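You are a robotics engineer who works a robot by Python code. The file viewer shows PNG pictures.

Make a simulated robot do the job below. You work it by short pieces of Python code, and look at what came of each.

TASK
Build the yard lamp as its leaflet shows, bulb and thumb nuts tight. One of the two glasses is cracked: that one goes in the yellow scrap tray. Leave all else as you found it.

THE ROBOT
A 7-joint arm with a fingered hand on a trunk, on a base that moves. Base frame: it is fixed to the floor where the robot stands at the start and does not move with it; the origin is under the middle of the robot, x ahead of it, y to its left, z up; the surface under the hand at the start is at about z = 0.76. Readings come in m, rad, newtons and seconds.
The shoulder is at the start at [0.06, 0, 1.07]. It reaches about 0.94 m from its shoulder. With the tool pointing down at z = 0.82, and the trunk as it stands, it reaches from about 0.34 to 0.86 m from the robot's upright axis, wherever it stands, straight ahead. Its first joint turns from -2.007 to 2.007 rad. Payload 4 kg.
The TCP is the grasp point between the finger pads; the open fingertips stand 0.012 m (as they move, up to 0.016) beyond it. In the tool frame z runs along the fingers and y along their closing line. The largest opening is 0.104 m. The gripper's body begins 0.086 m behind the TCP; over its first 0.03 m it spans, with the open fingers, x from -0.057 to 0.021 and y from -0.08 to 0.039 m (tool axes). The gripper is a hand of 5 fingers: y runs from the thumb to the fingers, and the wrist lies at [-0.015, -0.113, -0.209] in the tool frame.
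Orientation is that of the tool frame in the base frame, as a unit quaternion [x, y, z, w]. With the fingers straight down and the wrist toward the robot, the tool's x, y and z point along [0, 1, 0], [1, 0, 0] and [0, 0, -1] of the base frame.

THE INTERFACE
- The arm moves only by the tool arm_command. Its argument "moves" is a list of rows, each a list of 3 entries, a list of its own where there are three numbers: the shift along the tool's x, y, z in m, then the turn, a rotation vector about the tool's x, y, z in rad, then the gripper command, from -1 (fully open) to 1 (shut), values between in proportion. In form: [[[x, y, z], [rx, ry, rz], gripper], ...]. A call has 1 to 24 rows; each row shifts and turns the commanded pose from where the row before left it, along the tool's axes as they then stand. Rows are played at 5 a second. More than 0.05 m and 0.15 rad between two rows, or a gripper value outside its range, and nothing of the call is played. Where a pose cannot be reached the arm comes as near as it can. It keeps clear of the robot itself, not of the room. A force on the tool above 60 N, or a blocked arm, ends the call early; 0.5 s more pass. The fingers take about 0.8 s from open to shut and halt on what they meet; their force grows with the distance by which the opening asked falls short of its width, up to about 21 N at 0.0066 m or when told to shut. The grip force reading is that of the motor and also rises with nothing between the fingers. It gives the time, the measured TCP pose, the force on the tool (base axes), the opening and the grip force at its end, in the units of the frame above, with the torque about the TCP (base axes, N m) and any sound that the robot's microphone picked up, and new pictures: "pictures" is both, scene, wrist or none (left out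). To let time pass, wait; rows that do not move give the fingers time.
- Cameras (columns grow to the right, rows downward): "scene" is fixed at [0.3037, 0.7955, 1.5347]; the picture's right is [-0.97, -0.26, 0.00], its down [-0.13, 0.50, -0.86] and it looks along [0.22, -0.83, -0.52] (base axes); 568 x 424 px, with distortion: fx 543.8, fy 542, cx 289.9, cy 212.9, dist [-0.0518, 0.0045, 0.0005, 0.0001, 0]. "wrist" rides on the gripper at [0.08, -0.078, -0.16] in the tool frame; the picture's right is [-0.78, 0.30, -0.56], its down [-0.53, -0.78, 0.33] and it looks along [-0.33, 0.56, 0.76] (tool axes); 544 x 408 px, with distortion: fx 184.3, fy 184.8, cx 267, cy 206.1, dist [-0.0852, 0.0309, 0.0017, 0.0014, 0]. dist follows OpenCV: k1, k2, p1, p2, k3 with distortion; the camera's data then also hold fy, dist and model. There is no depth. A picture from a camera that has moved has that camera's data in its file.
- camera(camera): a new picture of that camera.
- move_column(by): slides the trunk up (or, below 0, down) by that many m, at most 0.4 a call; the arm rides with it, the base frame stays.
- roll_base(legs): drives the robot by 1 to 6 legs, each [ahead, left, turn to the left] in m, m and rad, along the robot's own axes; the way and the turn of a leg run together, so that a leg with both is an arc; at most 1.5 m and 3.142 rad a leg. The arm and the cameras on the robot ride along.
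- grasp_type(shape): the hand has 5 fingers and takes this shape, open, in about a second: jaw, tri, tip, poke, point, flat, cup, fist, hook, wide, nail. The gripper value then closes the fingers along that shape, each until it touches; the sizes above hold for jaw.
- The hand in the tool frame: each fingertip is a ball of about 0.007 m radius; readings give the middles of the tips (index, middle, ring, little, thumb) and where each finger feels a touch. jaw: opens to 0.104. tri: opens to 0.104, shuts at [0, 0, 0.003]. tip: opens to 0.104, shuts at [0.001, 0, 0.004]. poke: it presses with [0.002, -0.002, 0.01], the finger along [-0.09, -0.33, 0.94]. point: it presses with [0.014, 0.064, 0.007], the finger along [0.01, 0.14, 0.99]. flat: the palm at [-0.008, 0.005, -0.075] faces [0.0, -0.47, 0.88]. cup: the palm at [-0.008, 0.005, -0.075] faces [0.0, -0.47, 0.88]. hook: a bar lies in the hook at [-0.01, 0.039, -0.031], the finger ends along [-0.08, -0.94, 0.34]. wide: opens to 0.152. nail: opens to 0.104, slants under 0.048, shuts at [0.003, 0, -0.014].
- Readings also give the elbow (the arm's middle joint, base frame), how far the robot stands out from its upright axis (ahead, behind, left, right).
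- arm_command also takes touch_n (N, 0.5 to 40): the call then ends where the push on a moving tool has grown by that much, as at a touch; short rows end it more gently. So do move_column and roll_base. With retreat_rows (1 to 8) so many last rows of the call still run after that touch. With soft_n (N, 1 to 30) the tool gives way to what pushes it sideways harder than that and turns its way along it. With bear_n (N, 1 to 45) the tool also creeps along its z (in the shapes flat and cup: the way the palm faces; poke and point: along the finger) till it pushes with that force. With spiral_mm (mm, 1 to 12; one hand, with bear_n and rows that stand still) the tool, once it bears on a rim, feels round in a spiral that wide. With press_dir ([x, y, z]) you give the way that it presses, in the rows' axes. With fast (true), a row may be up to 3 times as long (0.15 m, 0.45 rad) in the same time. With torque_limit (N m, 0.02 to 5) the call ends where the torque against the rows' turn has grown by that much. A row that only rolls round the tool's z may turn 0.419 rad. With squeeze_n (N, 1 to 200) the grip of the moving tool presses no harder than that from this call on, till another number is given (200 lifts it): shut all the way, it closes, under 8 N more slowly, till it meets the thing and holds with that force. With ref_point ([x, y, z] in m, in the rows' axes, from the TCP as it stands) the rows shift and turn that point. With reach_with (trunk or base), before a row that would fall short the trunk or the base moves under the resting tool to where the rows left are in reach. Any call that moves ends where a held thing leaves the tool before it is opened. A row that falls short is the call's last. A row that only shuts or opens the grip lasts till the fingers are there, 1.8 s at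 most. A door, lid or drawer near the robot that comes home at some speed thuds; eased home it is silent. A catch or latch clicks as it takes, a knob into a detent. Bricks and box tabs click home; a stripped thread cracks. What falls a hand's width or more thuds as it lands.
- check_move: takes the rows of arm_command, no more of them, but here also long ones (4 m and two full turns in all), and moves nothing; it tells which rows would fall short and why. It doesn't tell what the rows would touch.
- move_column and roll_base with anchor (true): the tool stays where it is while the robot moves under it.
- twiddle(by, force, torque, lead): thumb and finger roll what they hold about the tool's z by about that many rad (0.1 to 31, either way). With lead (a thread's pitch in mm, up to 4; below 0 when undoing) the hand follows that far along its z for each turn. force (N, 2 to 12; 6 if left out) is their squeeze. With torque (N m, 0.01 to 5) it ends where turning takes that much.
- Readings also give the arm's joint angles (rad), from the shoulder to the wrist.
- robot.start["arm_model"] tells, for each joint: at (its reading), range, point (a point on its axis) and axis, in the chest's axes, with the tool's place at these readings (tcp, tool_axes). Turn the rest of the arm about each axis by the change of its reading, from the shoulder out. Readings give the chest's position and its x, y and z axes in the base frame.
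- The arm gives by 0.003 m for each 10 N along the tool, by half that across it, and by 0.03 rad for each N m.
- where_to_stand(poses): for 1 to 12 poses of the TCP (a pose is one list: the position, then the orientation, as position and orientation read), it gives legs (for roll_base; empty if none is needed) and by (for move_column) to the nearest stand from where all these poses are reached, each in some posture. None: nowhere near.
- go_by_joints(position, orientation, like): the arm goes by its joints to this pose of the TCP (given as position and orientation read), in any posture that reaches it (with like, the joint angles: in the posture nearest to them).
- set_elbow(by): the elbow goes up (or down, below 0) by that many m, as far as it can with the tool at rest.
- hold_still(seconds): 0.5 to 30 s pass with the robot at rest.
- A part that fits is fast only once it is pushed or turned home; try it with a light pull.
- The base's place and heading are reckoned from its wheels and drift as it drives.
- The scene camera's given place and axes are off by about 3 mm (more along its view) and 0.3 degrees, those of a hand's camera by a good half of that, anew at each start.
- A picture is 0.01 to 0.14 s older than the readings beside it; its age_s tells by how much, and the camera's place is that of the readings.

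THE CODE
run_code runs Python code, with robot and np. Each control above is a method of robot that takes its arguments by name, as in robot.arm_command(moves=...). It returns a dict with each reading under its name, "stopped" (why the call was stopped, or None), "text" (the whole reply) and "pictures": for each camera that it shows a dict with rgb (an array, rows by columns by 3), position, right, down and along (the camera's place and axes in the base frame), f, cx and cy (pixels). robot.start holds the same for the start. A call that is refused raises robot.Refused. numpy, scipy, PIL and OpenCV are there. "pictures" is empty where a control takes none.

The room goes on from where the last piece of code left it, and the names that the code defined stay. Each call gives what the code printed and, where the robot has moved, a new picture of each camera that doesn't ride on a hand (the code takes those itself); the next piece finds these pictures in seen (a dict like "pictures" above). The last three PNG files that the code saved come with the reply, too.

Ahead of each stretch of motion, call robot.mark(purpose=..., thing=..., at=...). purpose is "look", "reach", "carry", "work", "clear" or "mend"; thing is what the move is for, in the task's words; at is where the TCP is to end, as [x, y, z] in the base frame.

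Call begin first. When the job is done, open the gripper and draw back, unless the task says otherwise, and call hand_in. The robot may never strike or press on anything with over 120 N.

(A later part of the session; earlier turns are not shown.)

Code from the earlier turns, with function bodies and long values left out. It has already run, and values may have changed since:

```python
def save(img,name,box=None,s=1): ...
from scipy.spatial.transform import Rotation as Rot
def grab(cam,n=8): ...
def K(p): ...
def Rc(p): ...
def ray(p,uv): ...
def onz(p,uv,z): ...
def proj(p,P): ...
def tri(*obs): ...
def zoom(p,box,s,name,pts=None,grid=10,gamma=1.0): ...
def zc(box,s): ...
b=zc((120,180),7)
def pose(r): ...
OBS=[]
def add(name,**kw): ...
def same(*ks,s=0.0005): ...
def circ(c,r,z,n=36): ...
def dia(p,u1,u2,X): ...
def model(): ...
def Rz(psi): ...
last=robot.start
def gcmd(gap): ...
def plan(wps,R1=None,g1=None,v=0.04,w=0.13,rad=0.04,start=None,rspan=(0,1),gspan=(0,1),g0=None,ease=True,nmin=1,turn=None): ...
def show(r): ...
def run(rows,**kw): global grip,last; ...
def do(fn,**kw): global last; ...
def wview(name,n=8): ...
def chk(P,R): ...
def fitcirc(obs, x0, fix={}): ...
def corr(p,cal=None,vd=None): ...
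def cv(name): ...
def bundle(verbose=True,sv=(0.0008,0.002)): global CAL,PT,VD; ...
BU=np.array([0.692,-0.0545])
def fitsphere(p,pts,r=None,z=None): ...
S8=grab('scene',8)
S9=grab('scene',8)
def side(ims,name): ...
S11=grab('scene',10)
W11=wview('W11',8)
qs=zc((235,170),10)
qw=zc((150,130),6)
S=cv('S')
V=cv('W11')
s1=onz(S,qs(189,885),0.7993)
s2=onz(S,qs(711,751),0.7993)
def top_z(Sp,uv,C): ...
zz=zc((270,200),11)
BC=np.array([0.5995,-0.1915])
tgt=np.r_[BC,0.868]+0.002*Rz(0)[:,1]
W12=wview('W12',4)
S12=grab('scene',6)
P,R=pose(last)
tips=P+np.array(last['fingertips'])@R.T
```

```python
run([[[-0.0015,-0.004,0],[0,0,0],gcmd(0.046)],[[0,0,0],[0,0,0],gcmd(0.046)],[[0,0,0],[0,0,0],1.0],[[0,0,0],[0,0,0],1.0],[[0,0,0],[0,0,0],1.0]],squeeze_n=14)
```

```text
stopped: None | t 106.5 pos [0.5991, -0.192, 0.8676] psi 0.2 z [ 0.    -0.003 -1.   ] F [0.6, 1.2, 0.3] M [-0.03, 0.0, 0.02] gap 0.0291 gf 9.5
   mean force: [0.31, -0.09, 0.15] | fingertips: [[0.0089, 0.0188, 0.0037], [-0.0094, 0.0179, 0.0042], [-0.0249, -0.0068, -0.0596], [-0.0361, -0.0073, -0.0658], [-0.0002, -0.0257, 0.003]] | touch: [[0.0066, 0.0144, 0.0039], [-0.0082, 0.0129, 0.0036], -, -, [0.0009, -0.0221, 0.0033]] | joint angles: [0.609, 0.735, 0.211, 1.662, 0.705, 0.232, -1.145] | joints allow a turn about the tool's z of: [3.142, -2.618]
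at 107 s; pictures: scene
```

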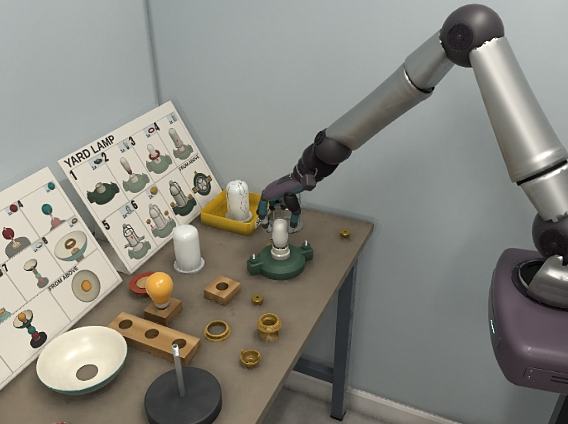

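```python
robot.mark(purpose='work',thing='bulb',at=[*BC,0.867])
run([[[0,0,0],[0,0,0.03],1.0]]*16,torque_limit=0.22,ref_point=[0,-0.0035,0])
S13=grab('scene',8); W13=wview('W13',4)
side([zoom(S12,(240,200,320,285),7,None),zoom(S13,(240,200,320,285),7,None)],'b.png')
```

```text
stopped: stopped in row 7: the torque grew by the amount asked; the commanded pose is now the measured one | t 109.1 pos [0.5991, -0.1915, 0.8677] psi -8.8 z [-0.002 -0.004 -1.   ] F [0.6, 1.6, -0.4] M [0.04, -0.02, 0.16] gap 0.0271 gf 14.3
   fingertips: [[0.0088, 0.0181, 0.0043], [-0.0091, 0.0183, 0.0042], [-0.0252, -0.0053, -0.0662], [-0.0365, -0.0051, -0.0715], [-0.0007, -0.026, 0.0031]] | touch: [[0.0072, 0.0129, 0.004], [-0.0081, 0.0145, 0.0036], -, -, [-0.0017, -0.0214, 0.003]] | joint angles: [0.49, 0.709, 0.094, 1.693, 0.742, 0.159, -0.99] | joints allow a turn about the tool's z of: [2.967, -2.793] | stopped in row 7: the torque grew by the amount asked; the commanded pose is now the measured one
at 109 s; pictures: scene, b.png
```

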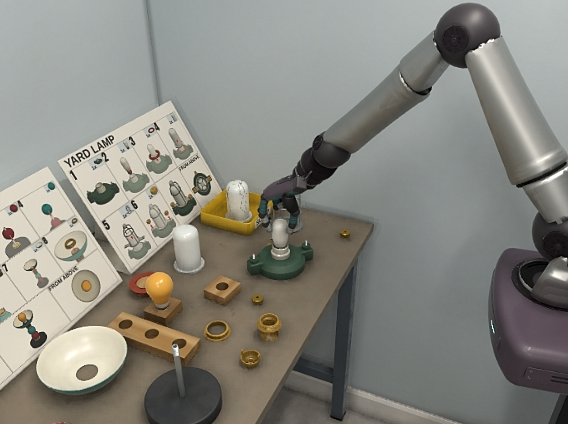

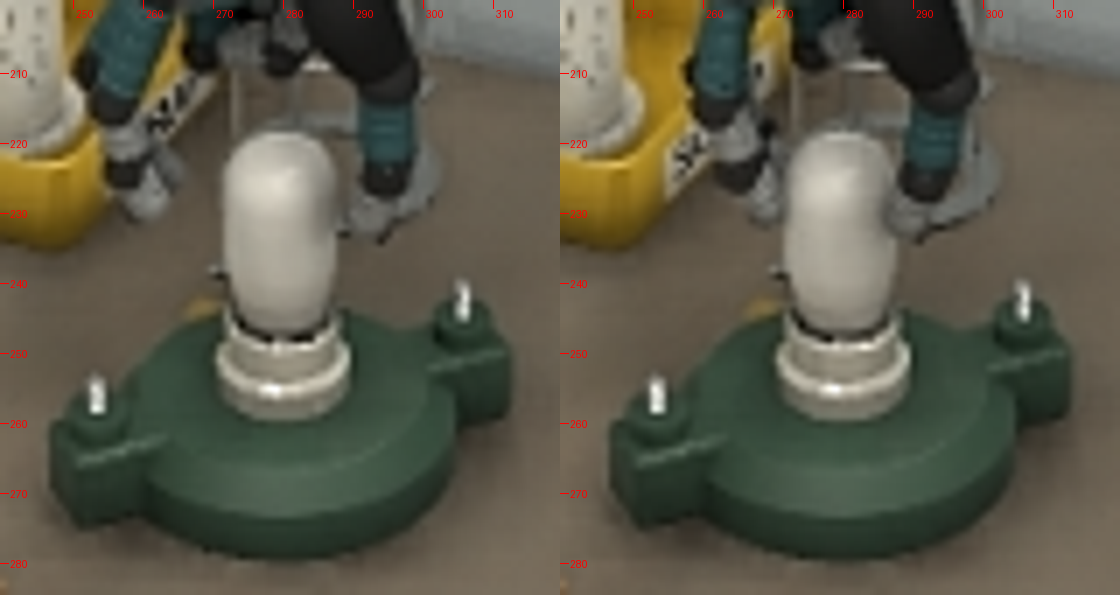

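```python
run([[[0,0,0],[0,0,0.02],1.0]]*10,torque_limit=0.14,ref_point=[0,-0.0035,0])
S14=grab('scene',8); W14=wview('W14',4)
side([zoom(S13,(240,200,320,285),7,None),zoom(S14,(240,200,320,285),7,None)],'b.png')
```

```text
stopped: None | t 111.5 pos [0.6011, -0.1894, 0.8672] psi -20.0 z [-0.002 -0.004 -1.   ] F [4.0, 4.3, -1.0] M [0.0, -0.05, 0.23] gap 0.0272 gf 14.2
   fingertips: [[0.0094, 0.016, 0.0033], [-0.0083, 0.0204, 0.0037], [-0.0252, -0.0053, -0.0662], [-0.0365, -0.0051, -0.0715], [-0.0001, -0.0248, 0.0022]] | touch: [[0.0074, 0.0112, 0.0042], [-0.0084, 0.015, 0.0044], -, -, [-0.0012, -0.0192, 0.0022]] | joint angles: [0.264, 0.7, -0.141, 1.716, 0.798, 0.119, -0.759] | joints allow a turn about the tool's z of: [2.793, -2.967]
at 112 s; pictures: scene, b.png
```

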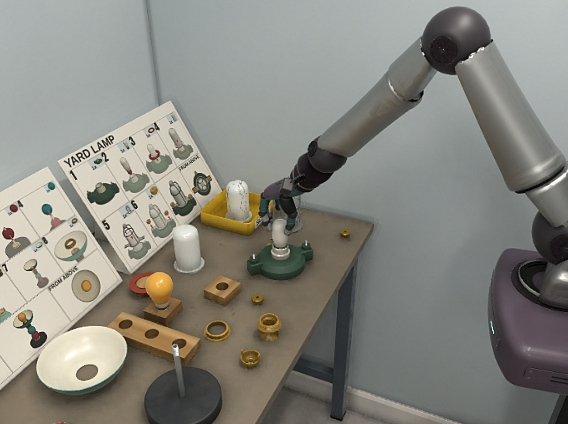

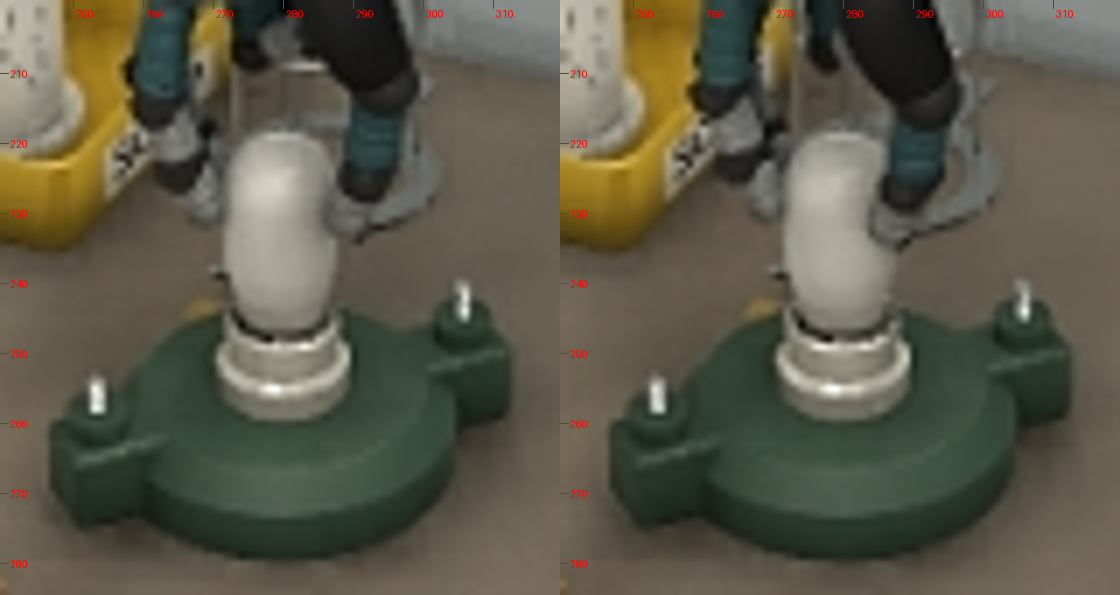

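```python
def Rt(psi,ty=0,tx=0): return Rz(psi)@Rot.from_euler('yx',[ty,tx],degrees=True).as_matrix()
P,R=pose(last)
GA=np.array([0.8615,-0.0255])
RG=Rt(-4,3)
pre=np.r_[GA,0.825]+RG@np.array([-0.002,0.002,0])
rows=plan([[P[0],P[1],0.915],[0.80,-0.045,0.90],[pre[0],pre[1],0.875],pre],RG,g0=gcmd(0.056),g1=gcmd(0.092),v=0.04,rad=0.03,rspan=(0.15,0.8),gspan=(0.15,0.7))
ck=robot.check_move(moves=rows)['text']; print(len(rows),ck)
if ck.startswith('every row'):
    robot.mark(purpose='clear',thing='bulb',at=[P[0],P[1],0.915])
    run([[[0,0,0],[0,0,0],gcmd(0.056)]]*2)
    robot.mark(purpose='reach',thing='red ring',at=[*GA,0.782])
    run(rows)
    W15=wview('W15',8); S15=grab('scene',8)
    P,R=pose(last); tips=P+np.array(last['fingertips'])@R.T
    zoom(W15,(130,140,350,330),5,'a.png',pts=proj(corr(W15),np.vstack([tips,circ(GA,.0372,.7795)])))
    zoom(S15,(100,200,220,320),8,'b.png',pts=proj(corr(S15),np.vstack([tips,circ(GA,.0372,.7795)])))
```

```text
12 every row is in reach
fingertips at the last pose, as now bent (base frame): [[0.88, -0.026, 0.822], [0.883, -0.043, 0.822], [0.856, -0.062, 0.891], [0.855, -0.074, 0.895], [0.838, -0.032, 0.823]]
stopped: None | t 114.2 pos [0.6014, -0.1892, 0.8676] psi -19.8 z [-0.003 -0.002 -1.   ] F [-0.4, 0.3, 0.5] M [0.0, -0.04, 0.03] gap 0.0564 gf 0.0
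   mean force: [0.23, 0.37, -0.26] | fingertips: [[0.009, 0.0355, 0.0052], [-0.0084, 0.0359, 0.0039], [-0.0242, -0.007, -0.0564], [-0.0369, -0.0082, -0.062], [-0.0016, -0.037, 0.0028]] | joint angles: [0.258, 0.7, -0.147, 1.712, 0.796, 0.124, -0.757] | joints allow a turn about the tool's z of: [2.793, -2.967]
stopped: None | t 117.7 pos [0.8639, -0.032, 0.8247] psi -4.6 z [ 0.009  0.049 -0.999] F [-0.1, 0.2, -0.3] M [0.01, 0.02, -0.01] gap 0.0906 gf 0.2
   fingertips: [[0.0092, 0.0536, 0.0041], [-0.0082, 0.0527, 0.0043], [-0.0242, -0.007, -0.0564], [-0.0369, -0.0082, -0.062], [0.0, -0.0542, 0.0032]] | joint angles: [-0.012, 1.457, -0.476, 0.374, 0.62, 0.709, -0.136] | joints allow a turn about the tool's z of: [0.524, -0.349]
at 118 s; pictures: scene, a.png, b.png
```

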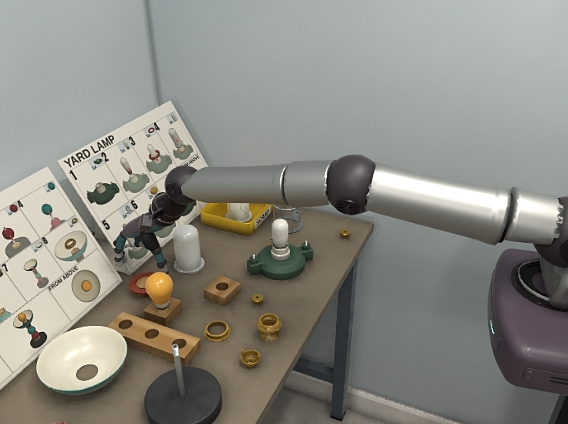

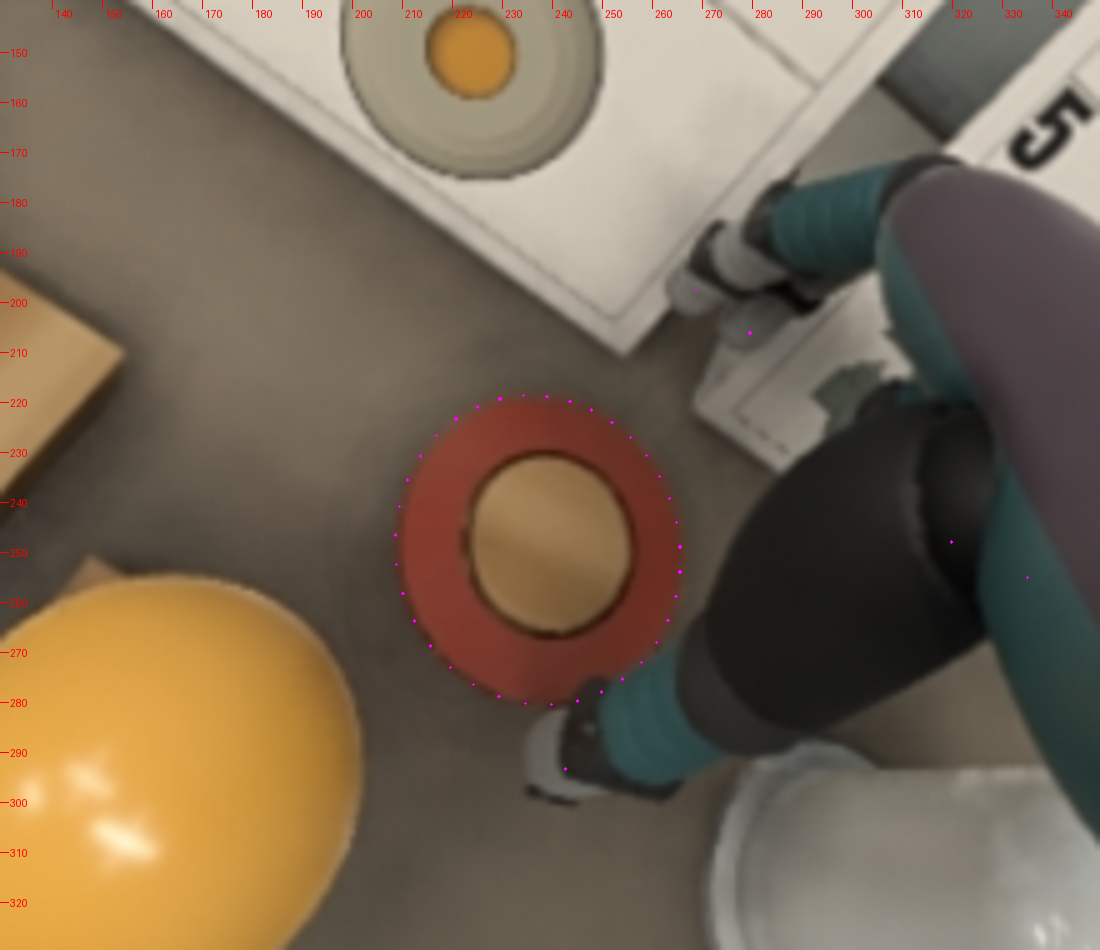

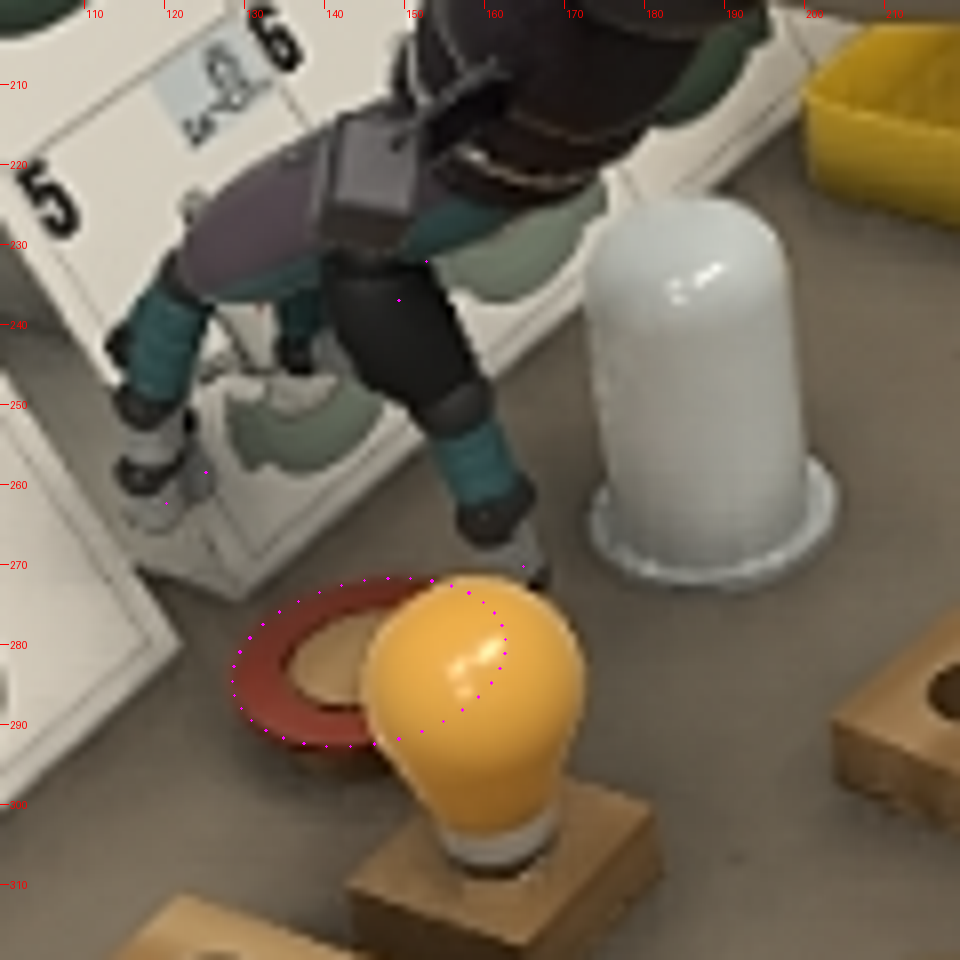

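```python
q=zc((130,140),5); q0=zc((0,140),4); q3=zc((30,95),5)
V15=corr(W15)
go=fitcirc([(V15,[q(398,545),q(420,455),q(470,410),q(530,395),q(620,428),q(675,510),q(682,570),q(420,630),q(480,688),q(550,706)]),
 (cv('W1'),[q0(58,158),q0(100,88),q0(250,47),q0(390,83),q0(442,160),q0(390,240),q0(260,275),q0(120,240)]),
 (cv('W4'),[q3(1040,260),q3(1110,290),q3(1148,370),q3(1090,434),q3(1020,407)]),
 (cv('W0'),[zc((140,70),6)(*u) for u in [(368,65),(400,33),(470,55),(537,140),(500,178),(420,148)]]),(cv('S'),[b(63,733),b(110,667),b(200,645),b(140,792),b(85,774)])],[.86,-.028,.781,.036])
print(onz(V15,q(625,357),0.764),onz(V15,q(692,406),0.766))
gi=fitcirc([(V15,[q(463,535),q(545,449),q(637,545),q(553,640),q(485,475),q(610,617)])],[.86,-.028,.781,.022],{2:go[2]})
```

```text
[ 0.8612 -0.0255  0.7801  0.0373] rms px 0.28
[ 0.9272891  -0.03552113  0.764     ] [ 0.92183496 -0.05987503  0.766     ]
[ 0.862  -0.0264  0.7801  0.023 ] rms px 0.09
at 118 s; pictures: none, as the robot has not moved
```

```python
GA=np.array([0.8613,-0.0255])
tgt=np.r_[GA,0.7782]-RG@np.array([0.002,-0.0005,0.0037])
run(plan([[tgt[0],tgt[1],0.80],tgt],RG,g1=gcmd(0.087),v=0.014))
print(tgt)
W16=wview('W16',6); S16=grab('scene',8)
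P,R=pose(last); tips=P+np.array(last['fingertips'])@R.T; print(tips.round(4))
zoom(W16,(170,150,350,320),6,'a.png',pts=proj(corr(W16),np.vstack([tips,circ(GA,.0372,.780)])))
zoom(S16,(105,240,185,310),12,'b.png',pts=proj(corr(S16),np.vstack([tips,circ(GA,.0372,.780)])))
```

```text
stopped: None | t 119.1 pos [0.8609, -0.0292, 0.7819] psi -4.1 z [ 0.002  0.057 -0.998] F [-0.5, -0.3, 0.5] M [0.02, 0.02, 0.0] gap 0.0874 gf 0.1
   fingertips: [[0.0089, 0.0503, 0.004], [-0.0083, 0.0509, 0.0046], [-0.0242, -0.007, -0.0564], [-0.0369, -0.0082, -0.062], [0.0, -0.0515, 0.0031]] | joint angles: [-0.003, 1.529, -0.456, 0.34, 0.621, 0.67, -0.145] | joints allow a turn about the tool's z of: [0.524, -0.175]
[ 0.86164595 -0.02772044  0.78179026]
[[ 0.9117 -0.0237  0.7783]
 [ 0.9111 -0.0408  0.7767]
 [ 0.8521 -0.056   0.8369]
 [ 0.85   -0.0689  0.8417]
 [ 0.8095 -0.0254  0.7789]]
at 119 s; pictures: scene, a.png, b.png
```

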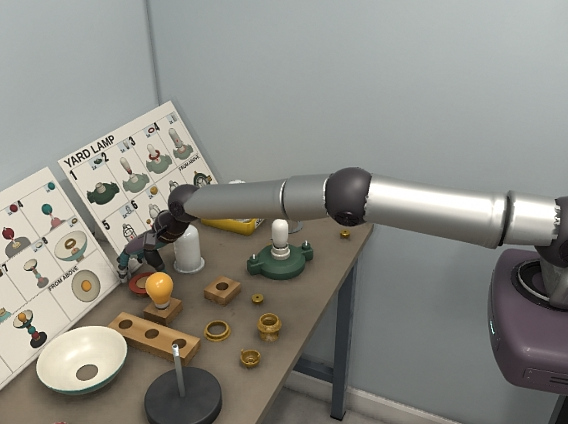

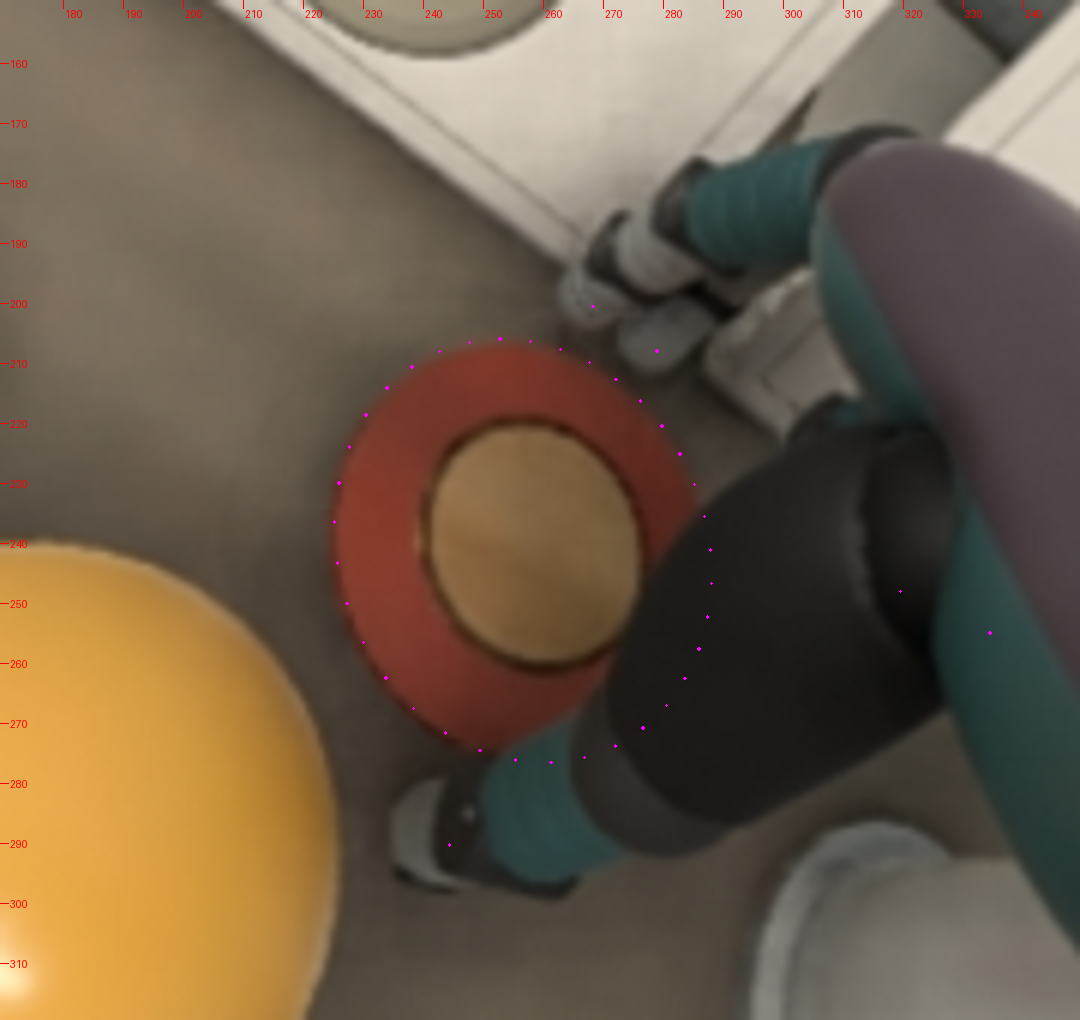

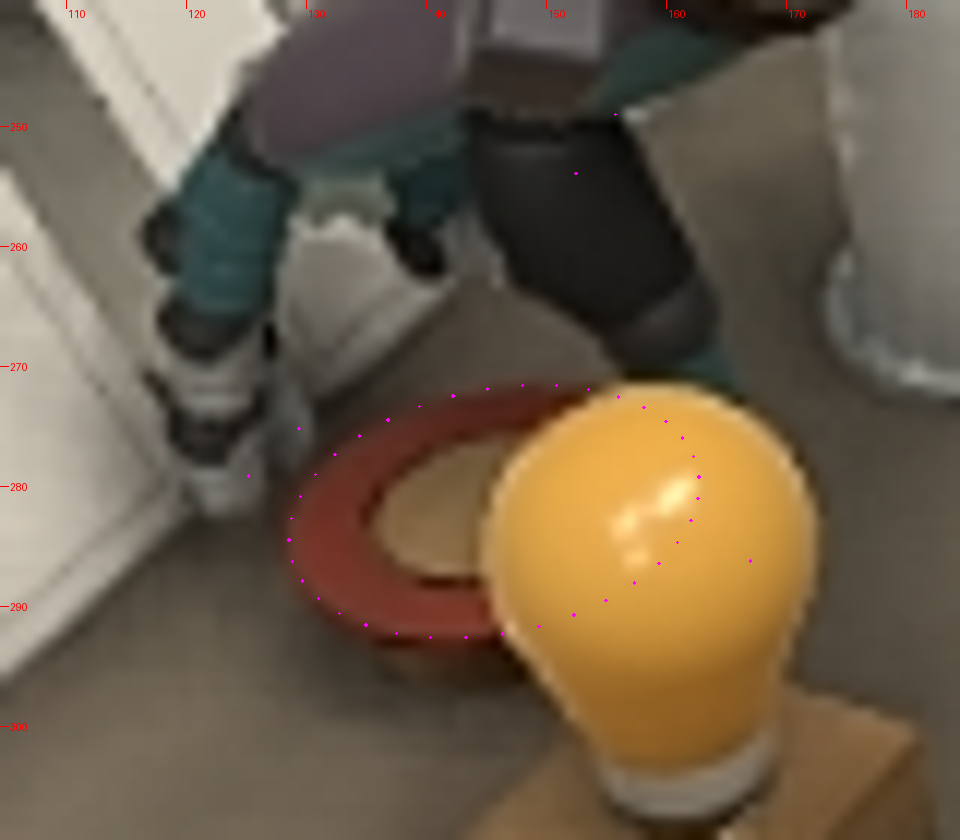

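```python
run([[[0.001,0.0015,0.0004],[0,0,0],gcmd(0.082)],[[0,0,0],[0,0,0],1.0],[[0,0,0],[0,0,0],1.0]],squeeze_n=8)
W17=wview('W17',6); S17=grab('scene',8)
P,R=pose(last); tips=P+np.array(last['fingertips'])@R.T; print(tips.round(4))
zoom(W17,(170,150,350,320),6,'a.png',pts=proj(corr(W17),np.vstack([tips,circ(GA,.0372,.780)])))
zoom(S17,(105,240,185,310),12,'b.png',pts=proj(corr(S17),np.vstack([tips,circ(GA,.0372,.780)])))
```

```text
stopped: None | t 120.8 pos [0.8632, -0.0277, 0.7815] psi -4.1 z [ 0.002  0.057 -0.998] F [-0.7, -0.5, -0.7] M [0.02, 0.0, -0.02] gap 0.067 gf 8.2
   mean force: [-0.15, -0.04, -0.21] | fingertips: [[0.009, 0.0395, 0.0037], [-0.0092, 0.0397, 0.0034], [-0.0247, -0.0063, -0.0589], [-0.036, -0.0079, -0.0661], [0.0004, -0.0432, 0.0037]] | touch: [[0.008, 0.0339, 0.0039], [-0.0085, 0.0346, 0.0021], -, -, [-0.0014, -0.0374, 0.0034]] | joint angles: [-0.002, 1.539, -0.461, 0.318, 0.618, 0.679, -0.133] | joints allow a turn about the tool's z of: [0.349, -0.175]
[[ 0.9032 -0.0213  0.7782]
 [ 0.9022 -0.0395  0.7775]
 [ 0.8551 -0.0552  0.8389]
 [ 0.8526 -0.0667  0.8455]
 [ 0.8201 -0.024   0.7779]]
at 121 s; pictures: scene, a.png, b.png
```

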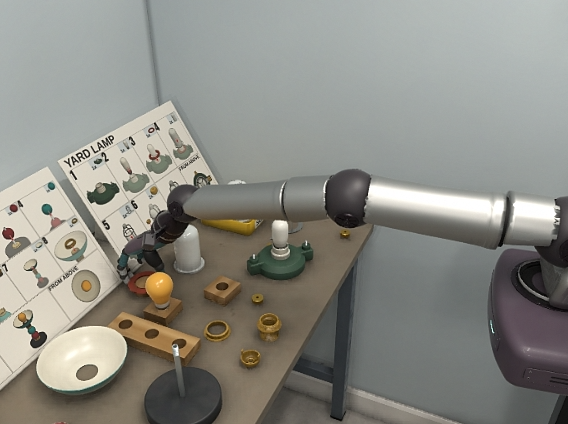

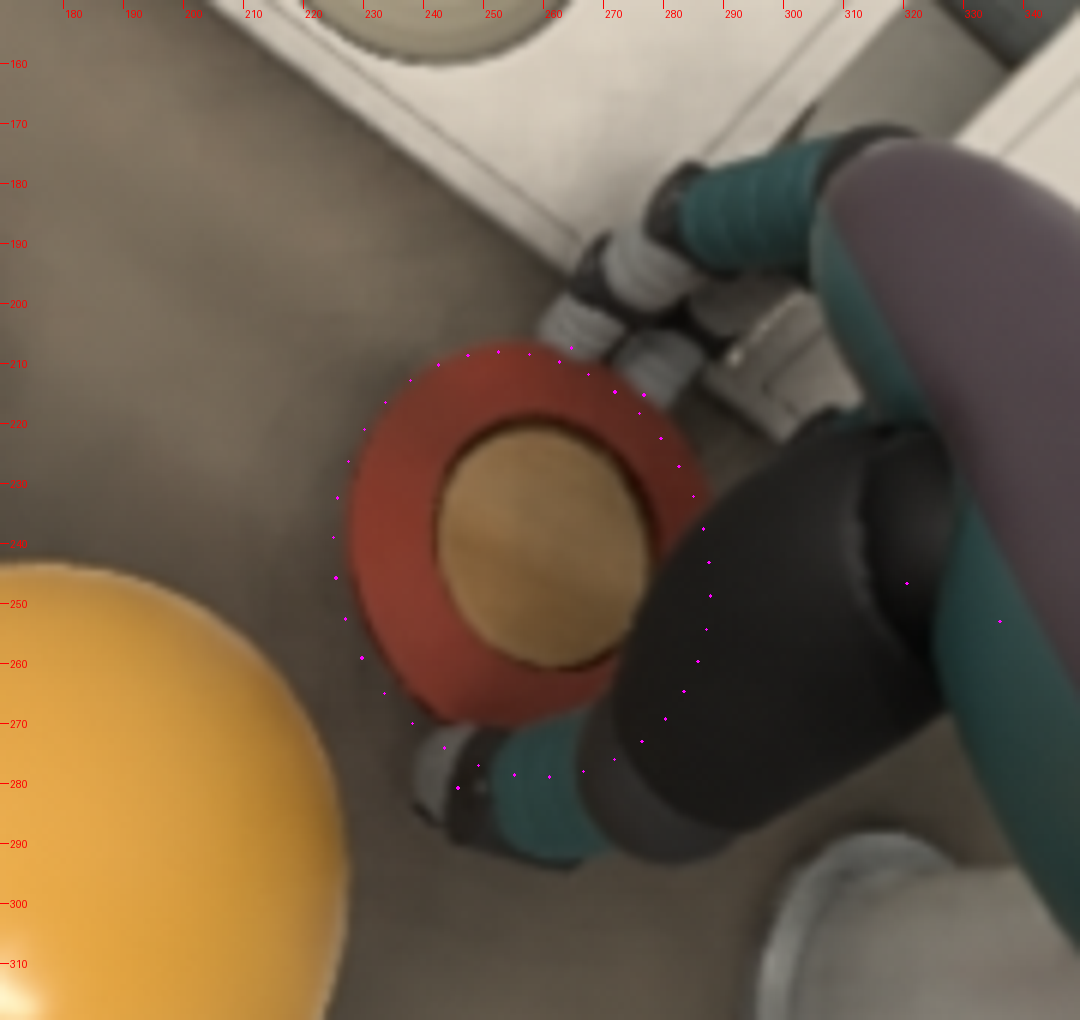

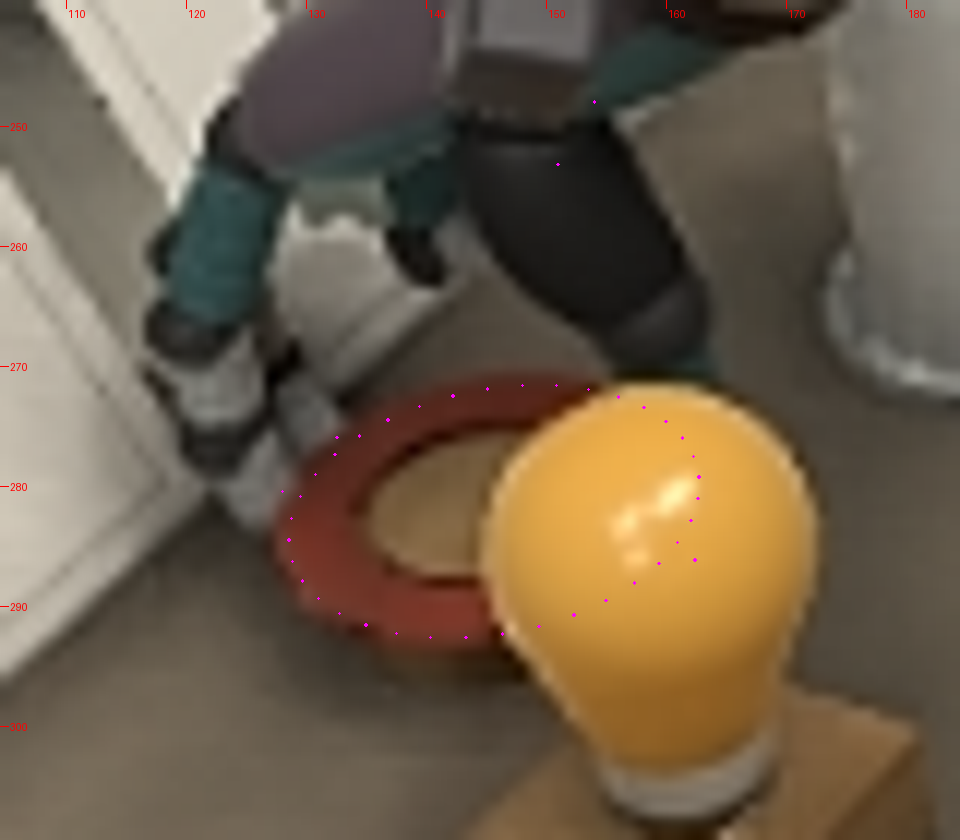

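```python
robot.mark(purpose='carry',thing='red ring',at=[*BC,0.81])
P,R=pose(last)
run(plan([P+[0,0,0.02]],v=0.007,ease=False))
W18=wview('W18',4)
zoom(W18,(170,150,350,320),5,'a.png')
```

```text
stopped: None | t 121.9 pos [0.8625, -0.0284, 0.8006] psi -4.1 z [ 0.002  0.057 -0.998] F [0.7, -0.9, 1.1] M [0.03, 0.01, -0.01] gap 0.0671 gf 7.9
   fingertips: [[0.009, 0.0395, 0.0037], [-0.0092, 0.0397, 0.0034], [-0.0244, -0.006, -0.0649], [-0.0375, -0.0044, -0.0702], [0.0004, -0.0432, 0.0037]] | touch: [[0.0085, 0.0353, 0.0045], [-0.0081, 0.0346, 0.0018], -, -, [-0.001, -0.0371, 0.0026]] | joint angles: [-0.007, 1.497, -0.456, 0.349, 0.614, 0.693, -0.138] | joints allow a turn about the tool's z of: [0.524, -0.175]
at 122 s; pictures: scene, a.png
```

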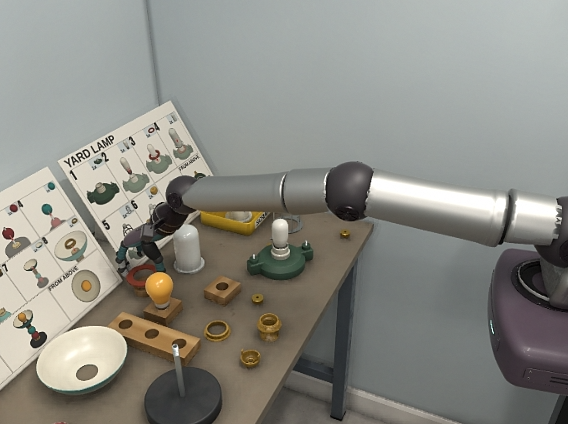

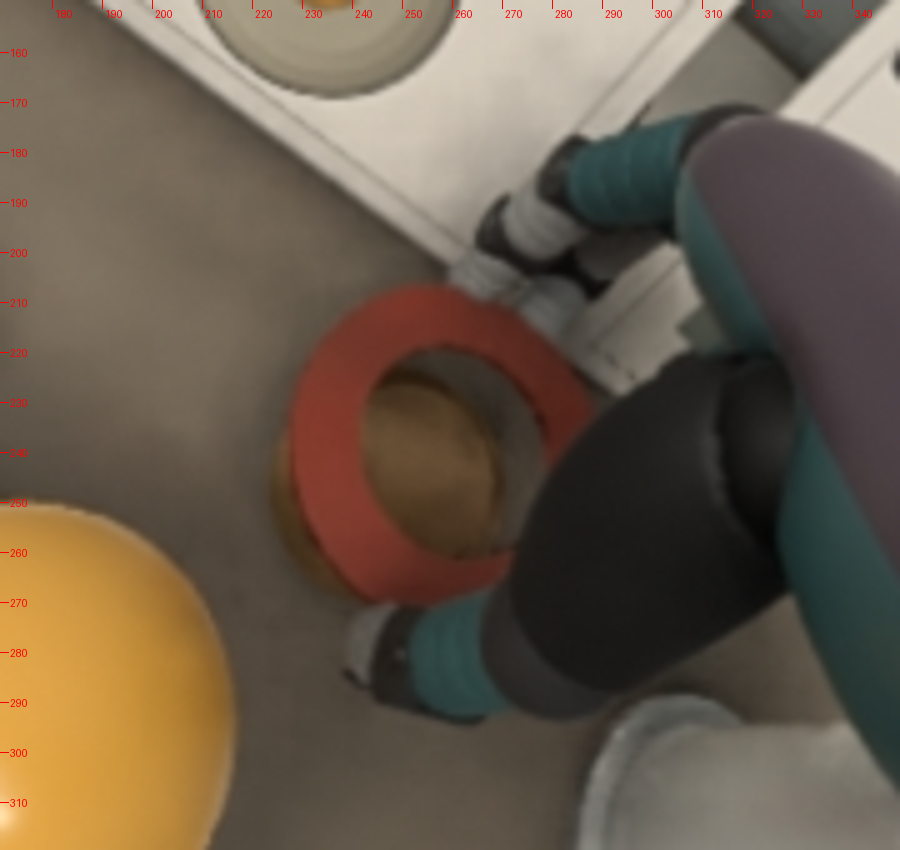

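```python
q=zc((170,150),5); V=corr(W18); P,R=pose(last)
ro=fitcirc([(V,[q(290,440),q(305,365),q(350,310),q(420,284),q(520,315),q(590,400),q(310,530),q(360,595)])],[.863,-.028,.80,.0373],{3:.0373})
ri=fitcirc([(V,[q(358,440),q(375,380),q(440,347),q(510,372),q(545,440),q(385,515),q(460,560)])],[.863,-.028,.80,.023],{2:0.799})
ro2=fitcirc([(V,[q(290,440),q(305,365),q(350,310),q(420,284),q(520,315),q(590,400),q(310,530),q(360,595)])],[.863,-.028,.80,.0373],{2:.799})
RING=R.T@(ri[:3]-P); print(RING,R.T@(ro[:3]-P),R.T@(ro2[:3]-P))
RP=Rt(-15,3)
tgt=np.r_[BC,0.897]-RP@RING
rows=plan([[P[0],P[1],0.90],[0.70,-0.10,0.912],[tgt[0],tgt[1],0.912],tgt],RP,v=0.035,rad=0.03,rspan=(0.25,0.9))
run(rows); print(tgt)
W19=wview('W19',6); S19=grab('scene',8)
zoom(W19,(170,150,350,320),6,'a.png',pts=proj(corr(W19),np.vstack([circ(BC,.0185,.868),circ(BC,.0217,.804)])))
zoom(S19,(235,180,325,280),10,'b.png')
```

```text
[ 0.8627 -0.0258  0.8015  0.0373] rms px 0.19
[ 0.8638 -0.0261  0.799   0.0229] rms px 0.24
[ 0.8637 -0.0269  0.799   0.0379] rms px 0.19
[0.00229961 0.00115406 0.00173048] [ 2.64863500e-03 -2.67892551e-05 -7.12690301e-04] [0.00147755 0.00114468 0.00168395]
stopped: None | t 125.2 pos [0.5978, -0.192, 0.9019] psi -14.9 z [ 0.004  0.051 -0.999] F [0.0, -0.1, 0.1] M [0.0, -0.03, 0.0] gap 0.0666 gf 7.5
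   fingertips: [[0.009, 0.0395, 0.0037], [-0.0092, 0.0397, 0.0034], [-0.0249, -0.0054, -0.065], [-0.0369, -0.006, -0.0707], [0.0004, -0.0432, 0.0037]] | touch: [[0.008, 0.0355, 0.0035], [-0.0077, 0.035, 0.0018], -, -, [-0.0001, -0.0365, 0.0028]] | joint angles: [0.314, 0.639, -0.14, 1.695, 0.869, 0.271, -0.904] | joints allow a turn about the tool's z of: [2.793, -2.618]
[ 0.59776746 -0.193507    0.89860776]
at 125 s; pictures: scene, a.png, b.png
```

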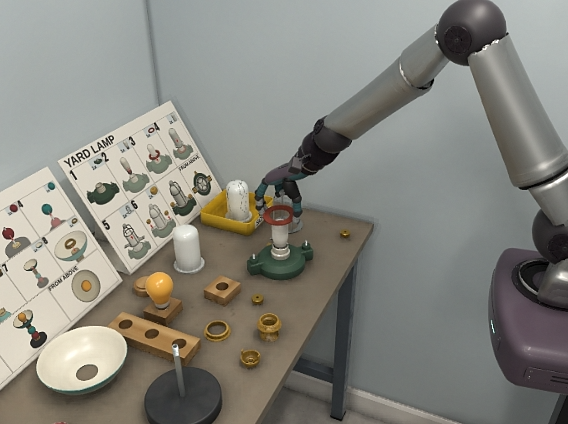

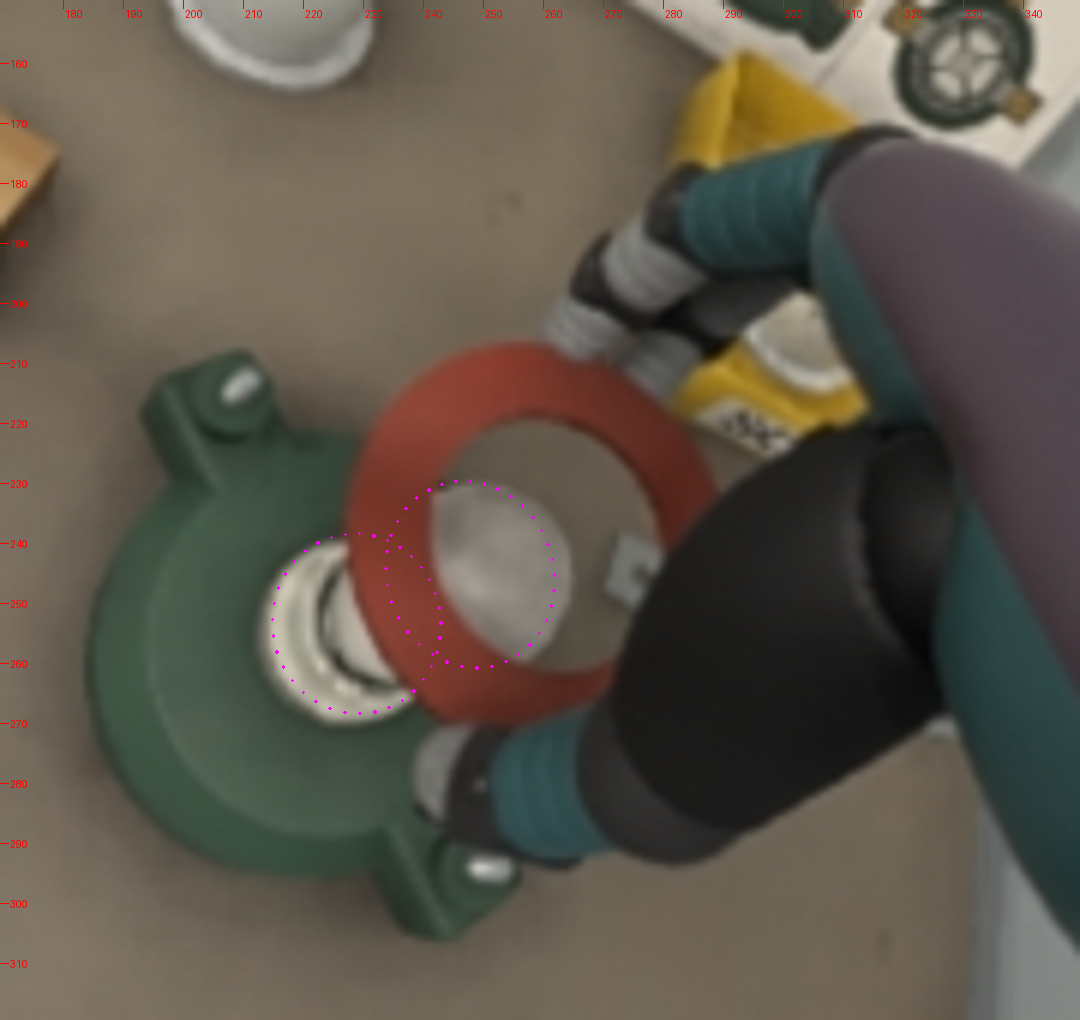

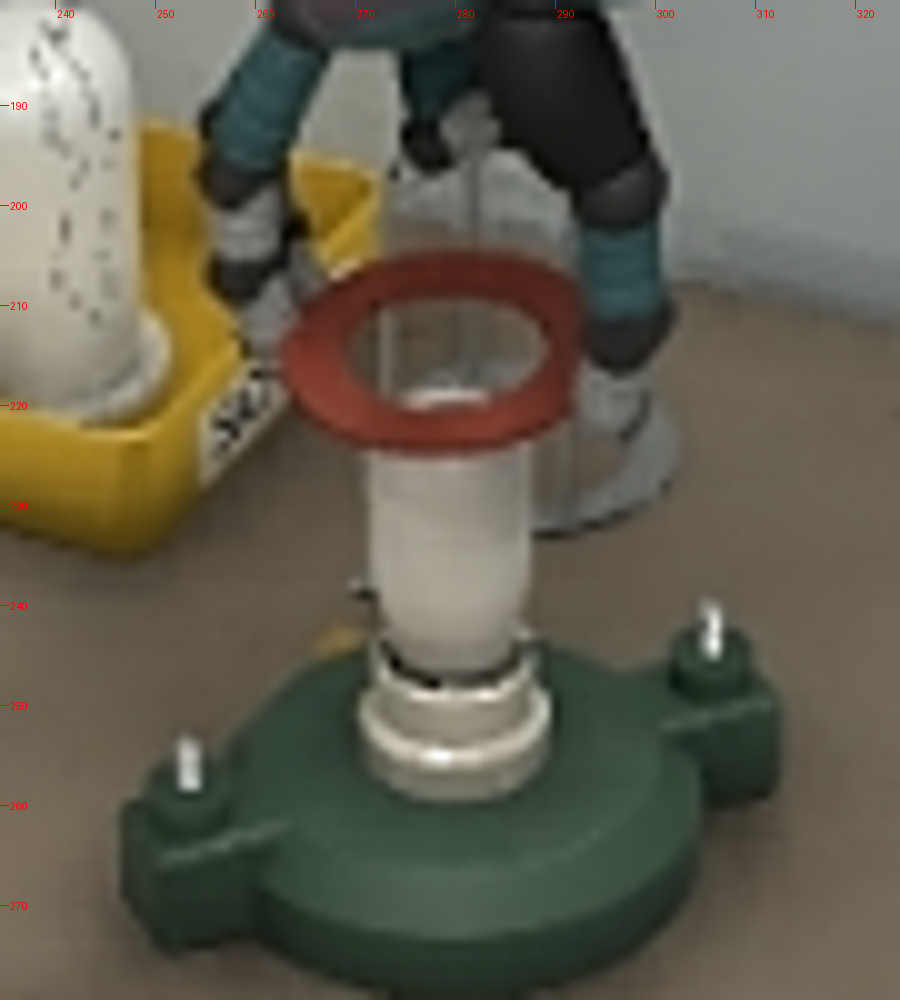

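```python
q=zc((170,150),6); V=corr(W19); P,R=pose(last)
s1=onz(V,q(232,395),0.7988); s2=onz(V,q(478,868),0.7988); print(s1,s2,(s1+s2)/2)
s1t=onz(V,q(252,378),0.8115); s2t=onz(V,q(503,868),0.8115); print(s1t,s2t,(s1t+s2t)/2)
fitcirc([(V,[q(150,640),q(165,560),q(200,500),q(165,725),q(230,805),q(320,835),q(380,828)])],[.6,-.19,.791,.047],{2:.791})
fitcirc([(V,[q(263,630),q(280,575),q(335,540),q(285,692),q(345,724),q(400,710)])],[.6,-.19,.803,.022],{2:.802})
fitsphere(V,[q(470,481),q(520,494),q(560,535),q(572,580),q(560,625),q(535,655)],z=0.868)
print(P+R@RING)
```

```text
[ 0.64946433 -0.14985728  0.7988    ] [ 0.54737664 -0.23327108  0.7988    ] [ 0.59842048 -0.19156418  0.7988    ]
[ 0.6500687  -0.15135657  0.8115    ] [ 0.54769193 -0.23361028  0.8115    ] [ 0.59888032 -0.19248342  0.8115    ]
[ 0.5995 -0.1925  0.791   0.0486] rms px 0.24
[ 0.5978 -0.191   0.802   0.0225] rms px 0.06
[ 0.5982 -0.1919  0.0191] [ 0.15 -0.2  -0.11  0.23  0.06 -0.14]
[ 0.59951477 -0.18999076  0.90027607]
at 125 s; pictures: none, as the robot has not moved
```

```python
BC=np.array([0.5987,-0.1918])
tgt=np.r_[BC,0.826]-R@RING
run(plan([[tgt[0],tgt[1],0.892]],R,v=0.006,ease=False)+plan([tgt],R,v=0.005,ease=False,start=(np.array([tgt[0],tgt[1],0.892]),R)),touch_n=3)
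W20=wview('W20',6); S20=grab('scene',8); P,R=pose(last); print(P+R@RING)
zoom(W20,(170,150,350,320),6,'a.png',pts=proj(corr(W20),np.vstack([circ(BC,.0185,.868),circ(BC,.0217,.804)])))
zoom(S20,(235,190,325,290),10,'b.png')
```

```text
stopped: None | t 129.3 pos [0.5961, -0.194, 0.8263] psi -15.0 z [ 0.013  0.053 -0.999] F [-0.3, 0.5, -0.4] M [0.01, 0.02, 0.0] gap 0.0661 gf 7.9
   fingertips: [[0.0078, 0.0398, 0.0044], [-0.0085, 0.0387, 0.0037], [-0.0253, -0.0038, -0.0649], [-0.0369, -0.006, -0.0707], [0.0004, -0.0432, 0.0037]] | touch: [[0.007, 0.0355, 0.0035], [-0.0074, 0.0359, 0.0], -, -, [-0.0003, -0.0374, 0.003]] | joint angles: [0.59, 0.806, 0.216, 1.703, 0.927, 0.03, -1.129] | joints allow a turn about the tool's z of: [3.142, -2.967]
[ 0.59782938 -0.1919884   0.82469459]
at 129 s; pictures: scene, a.png, b.png
```

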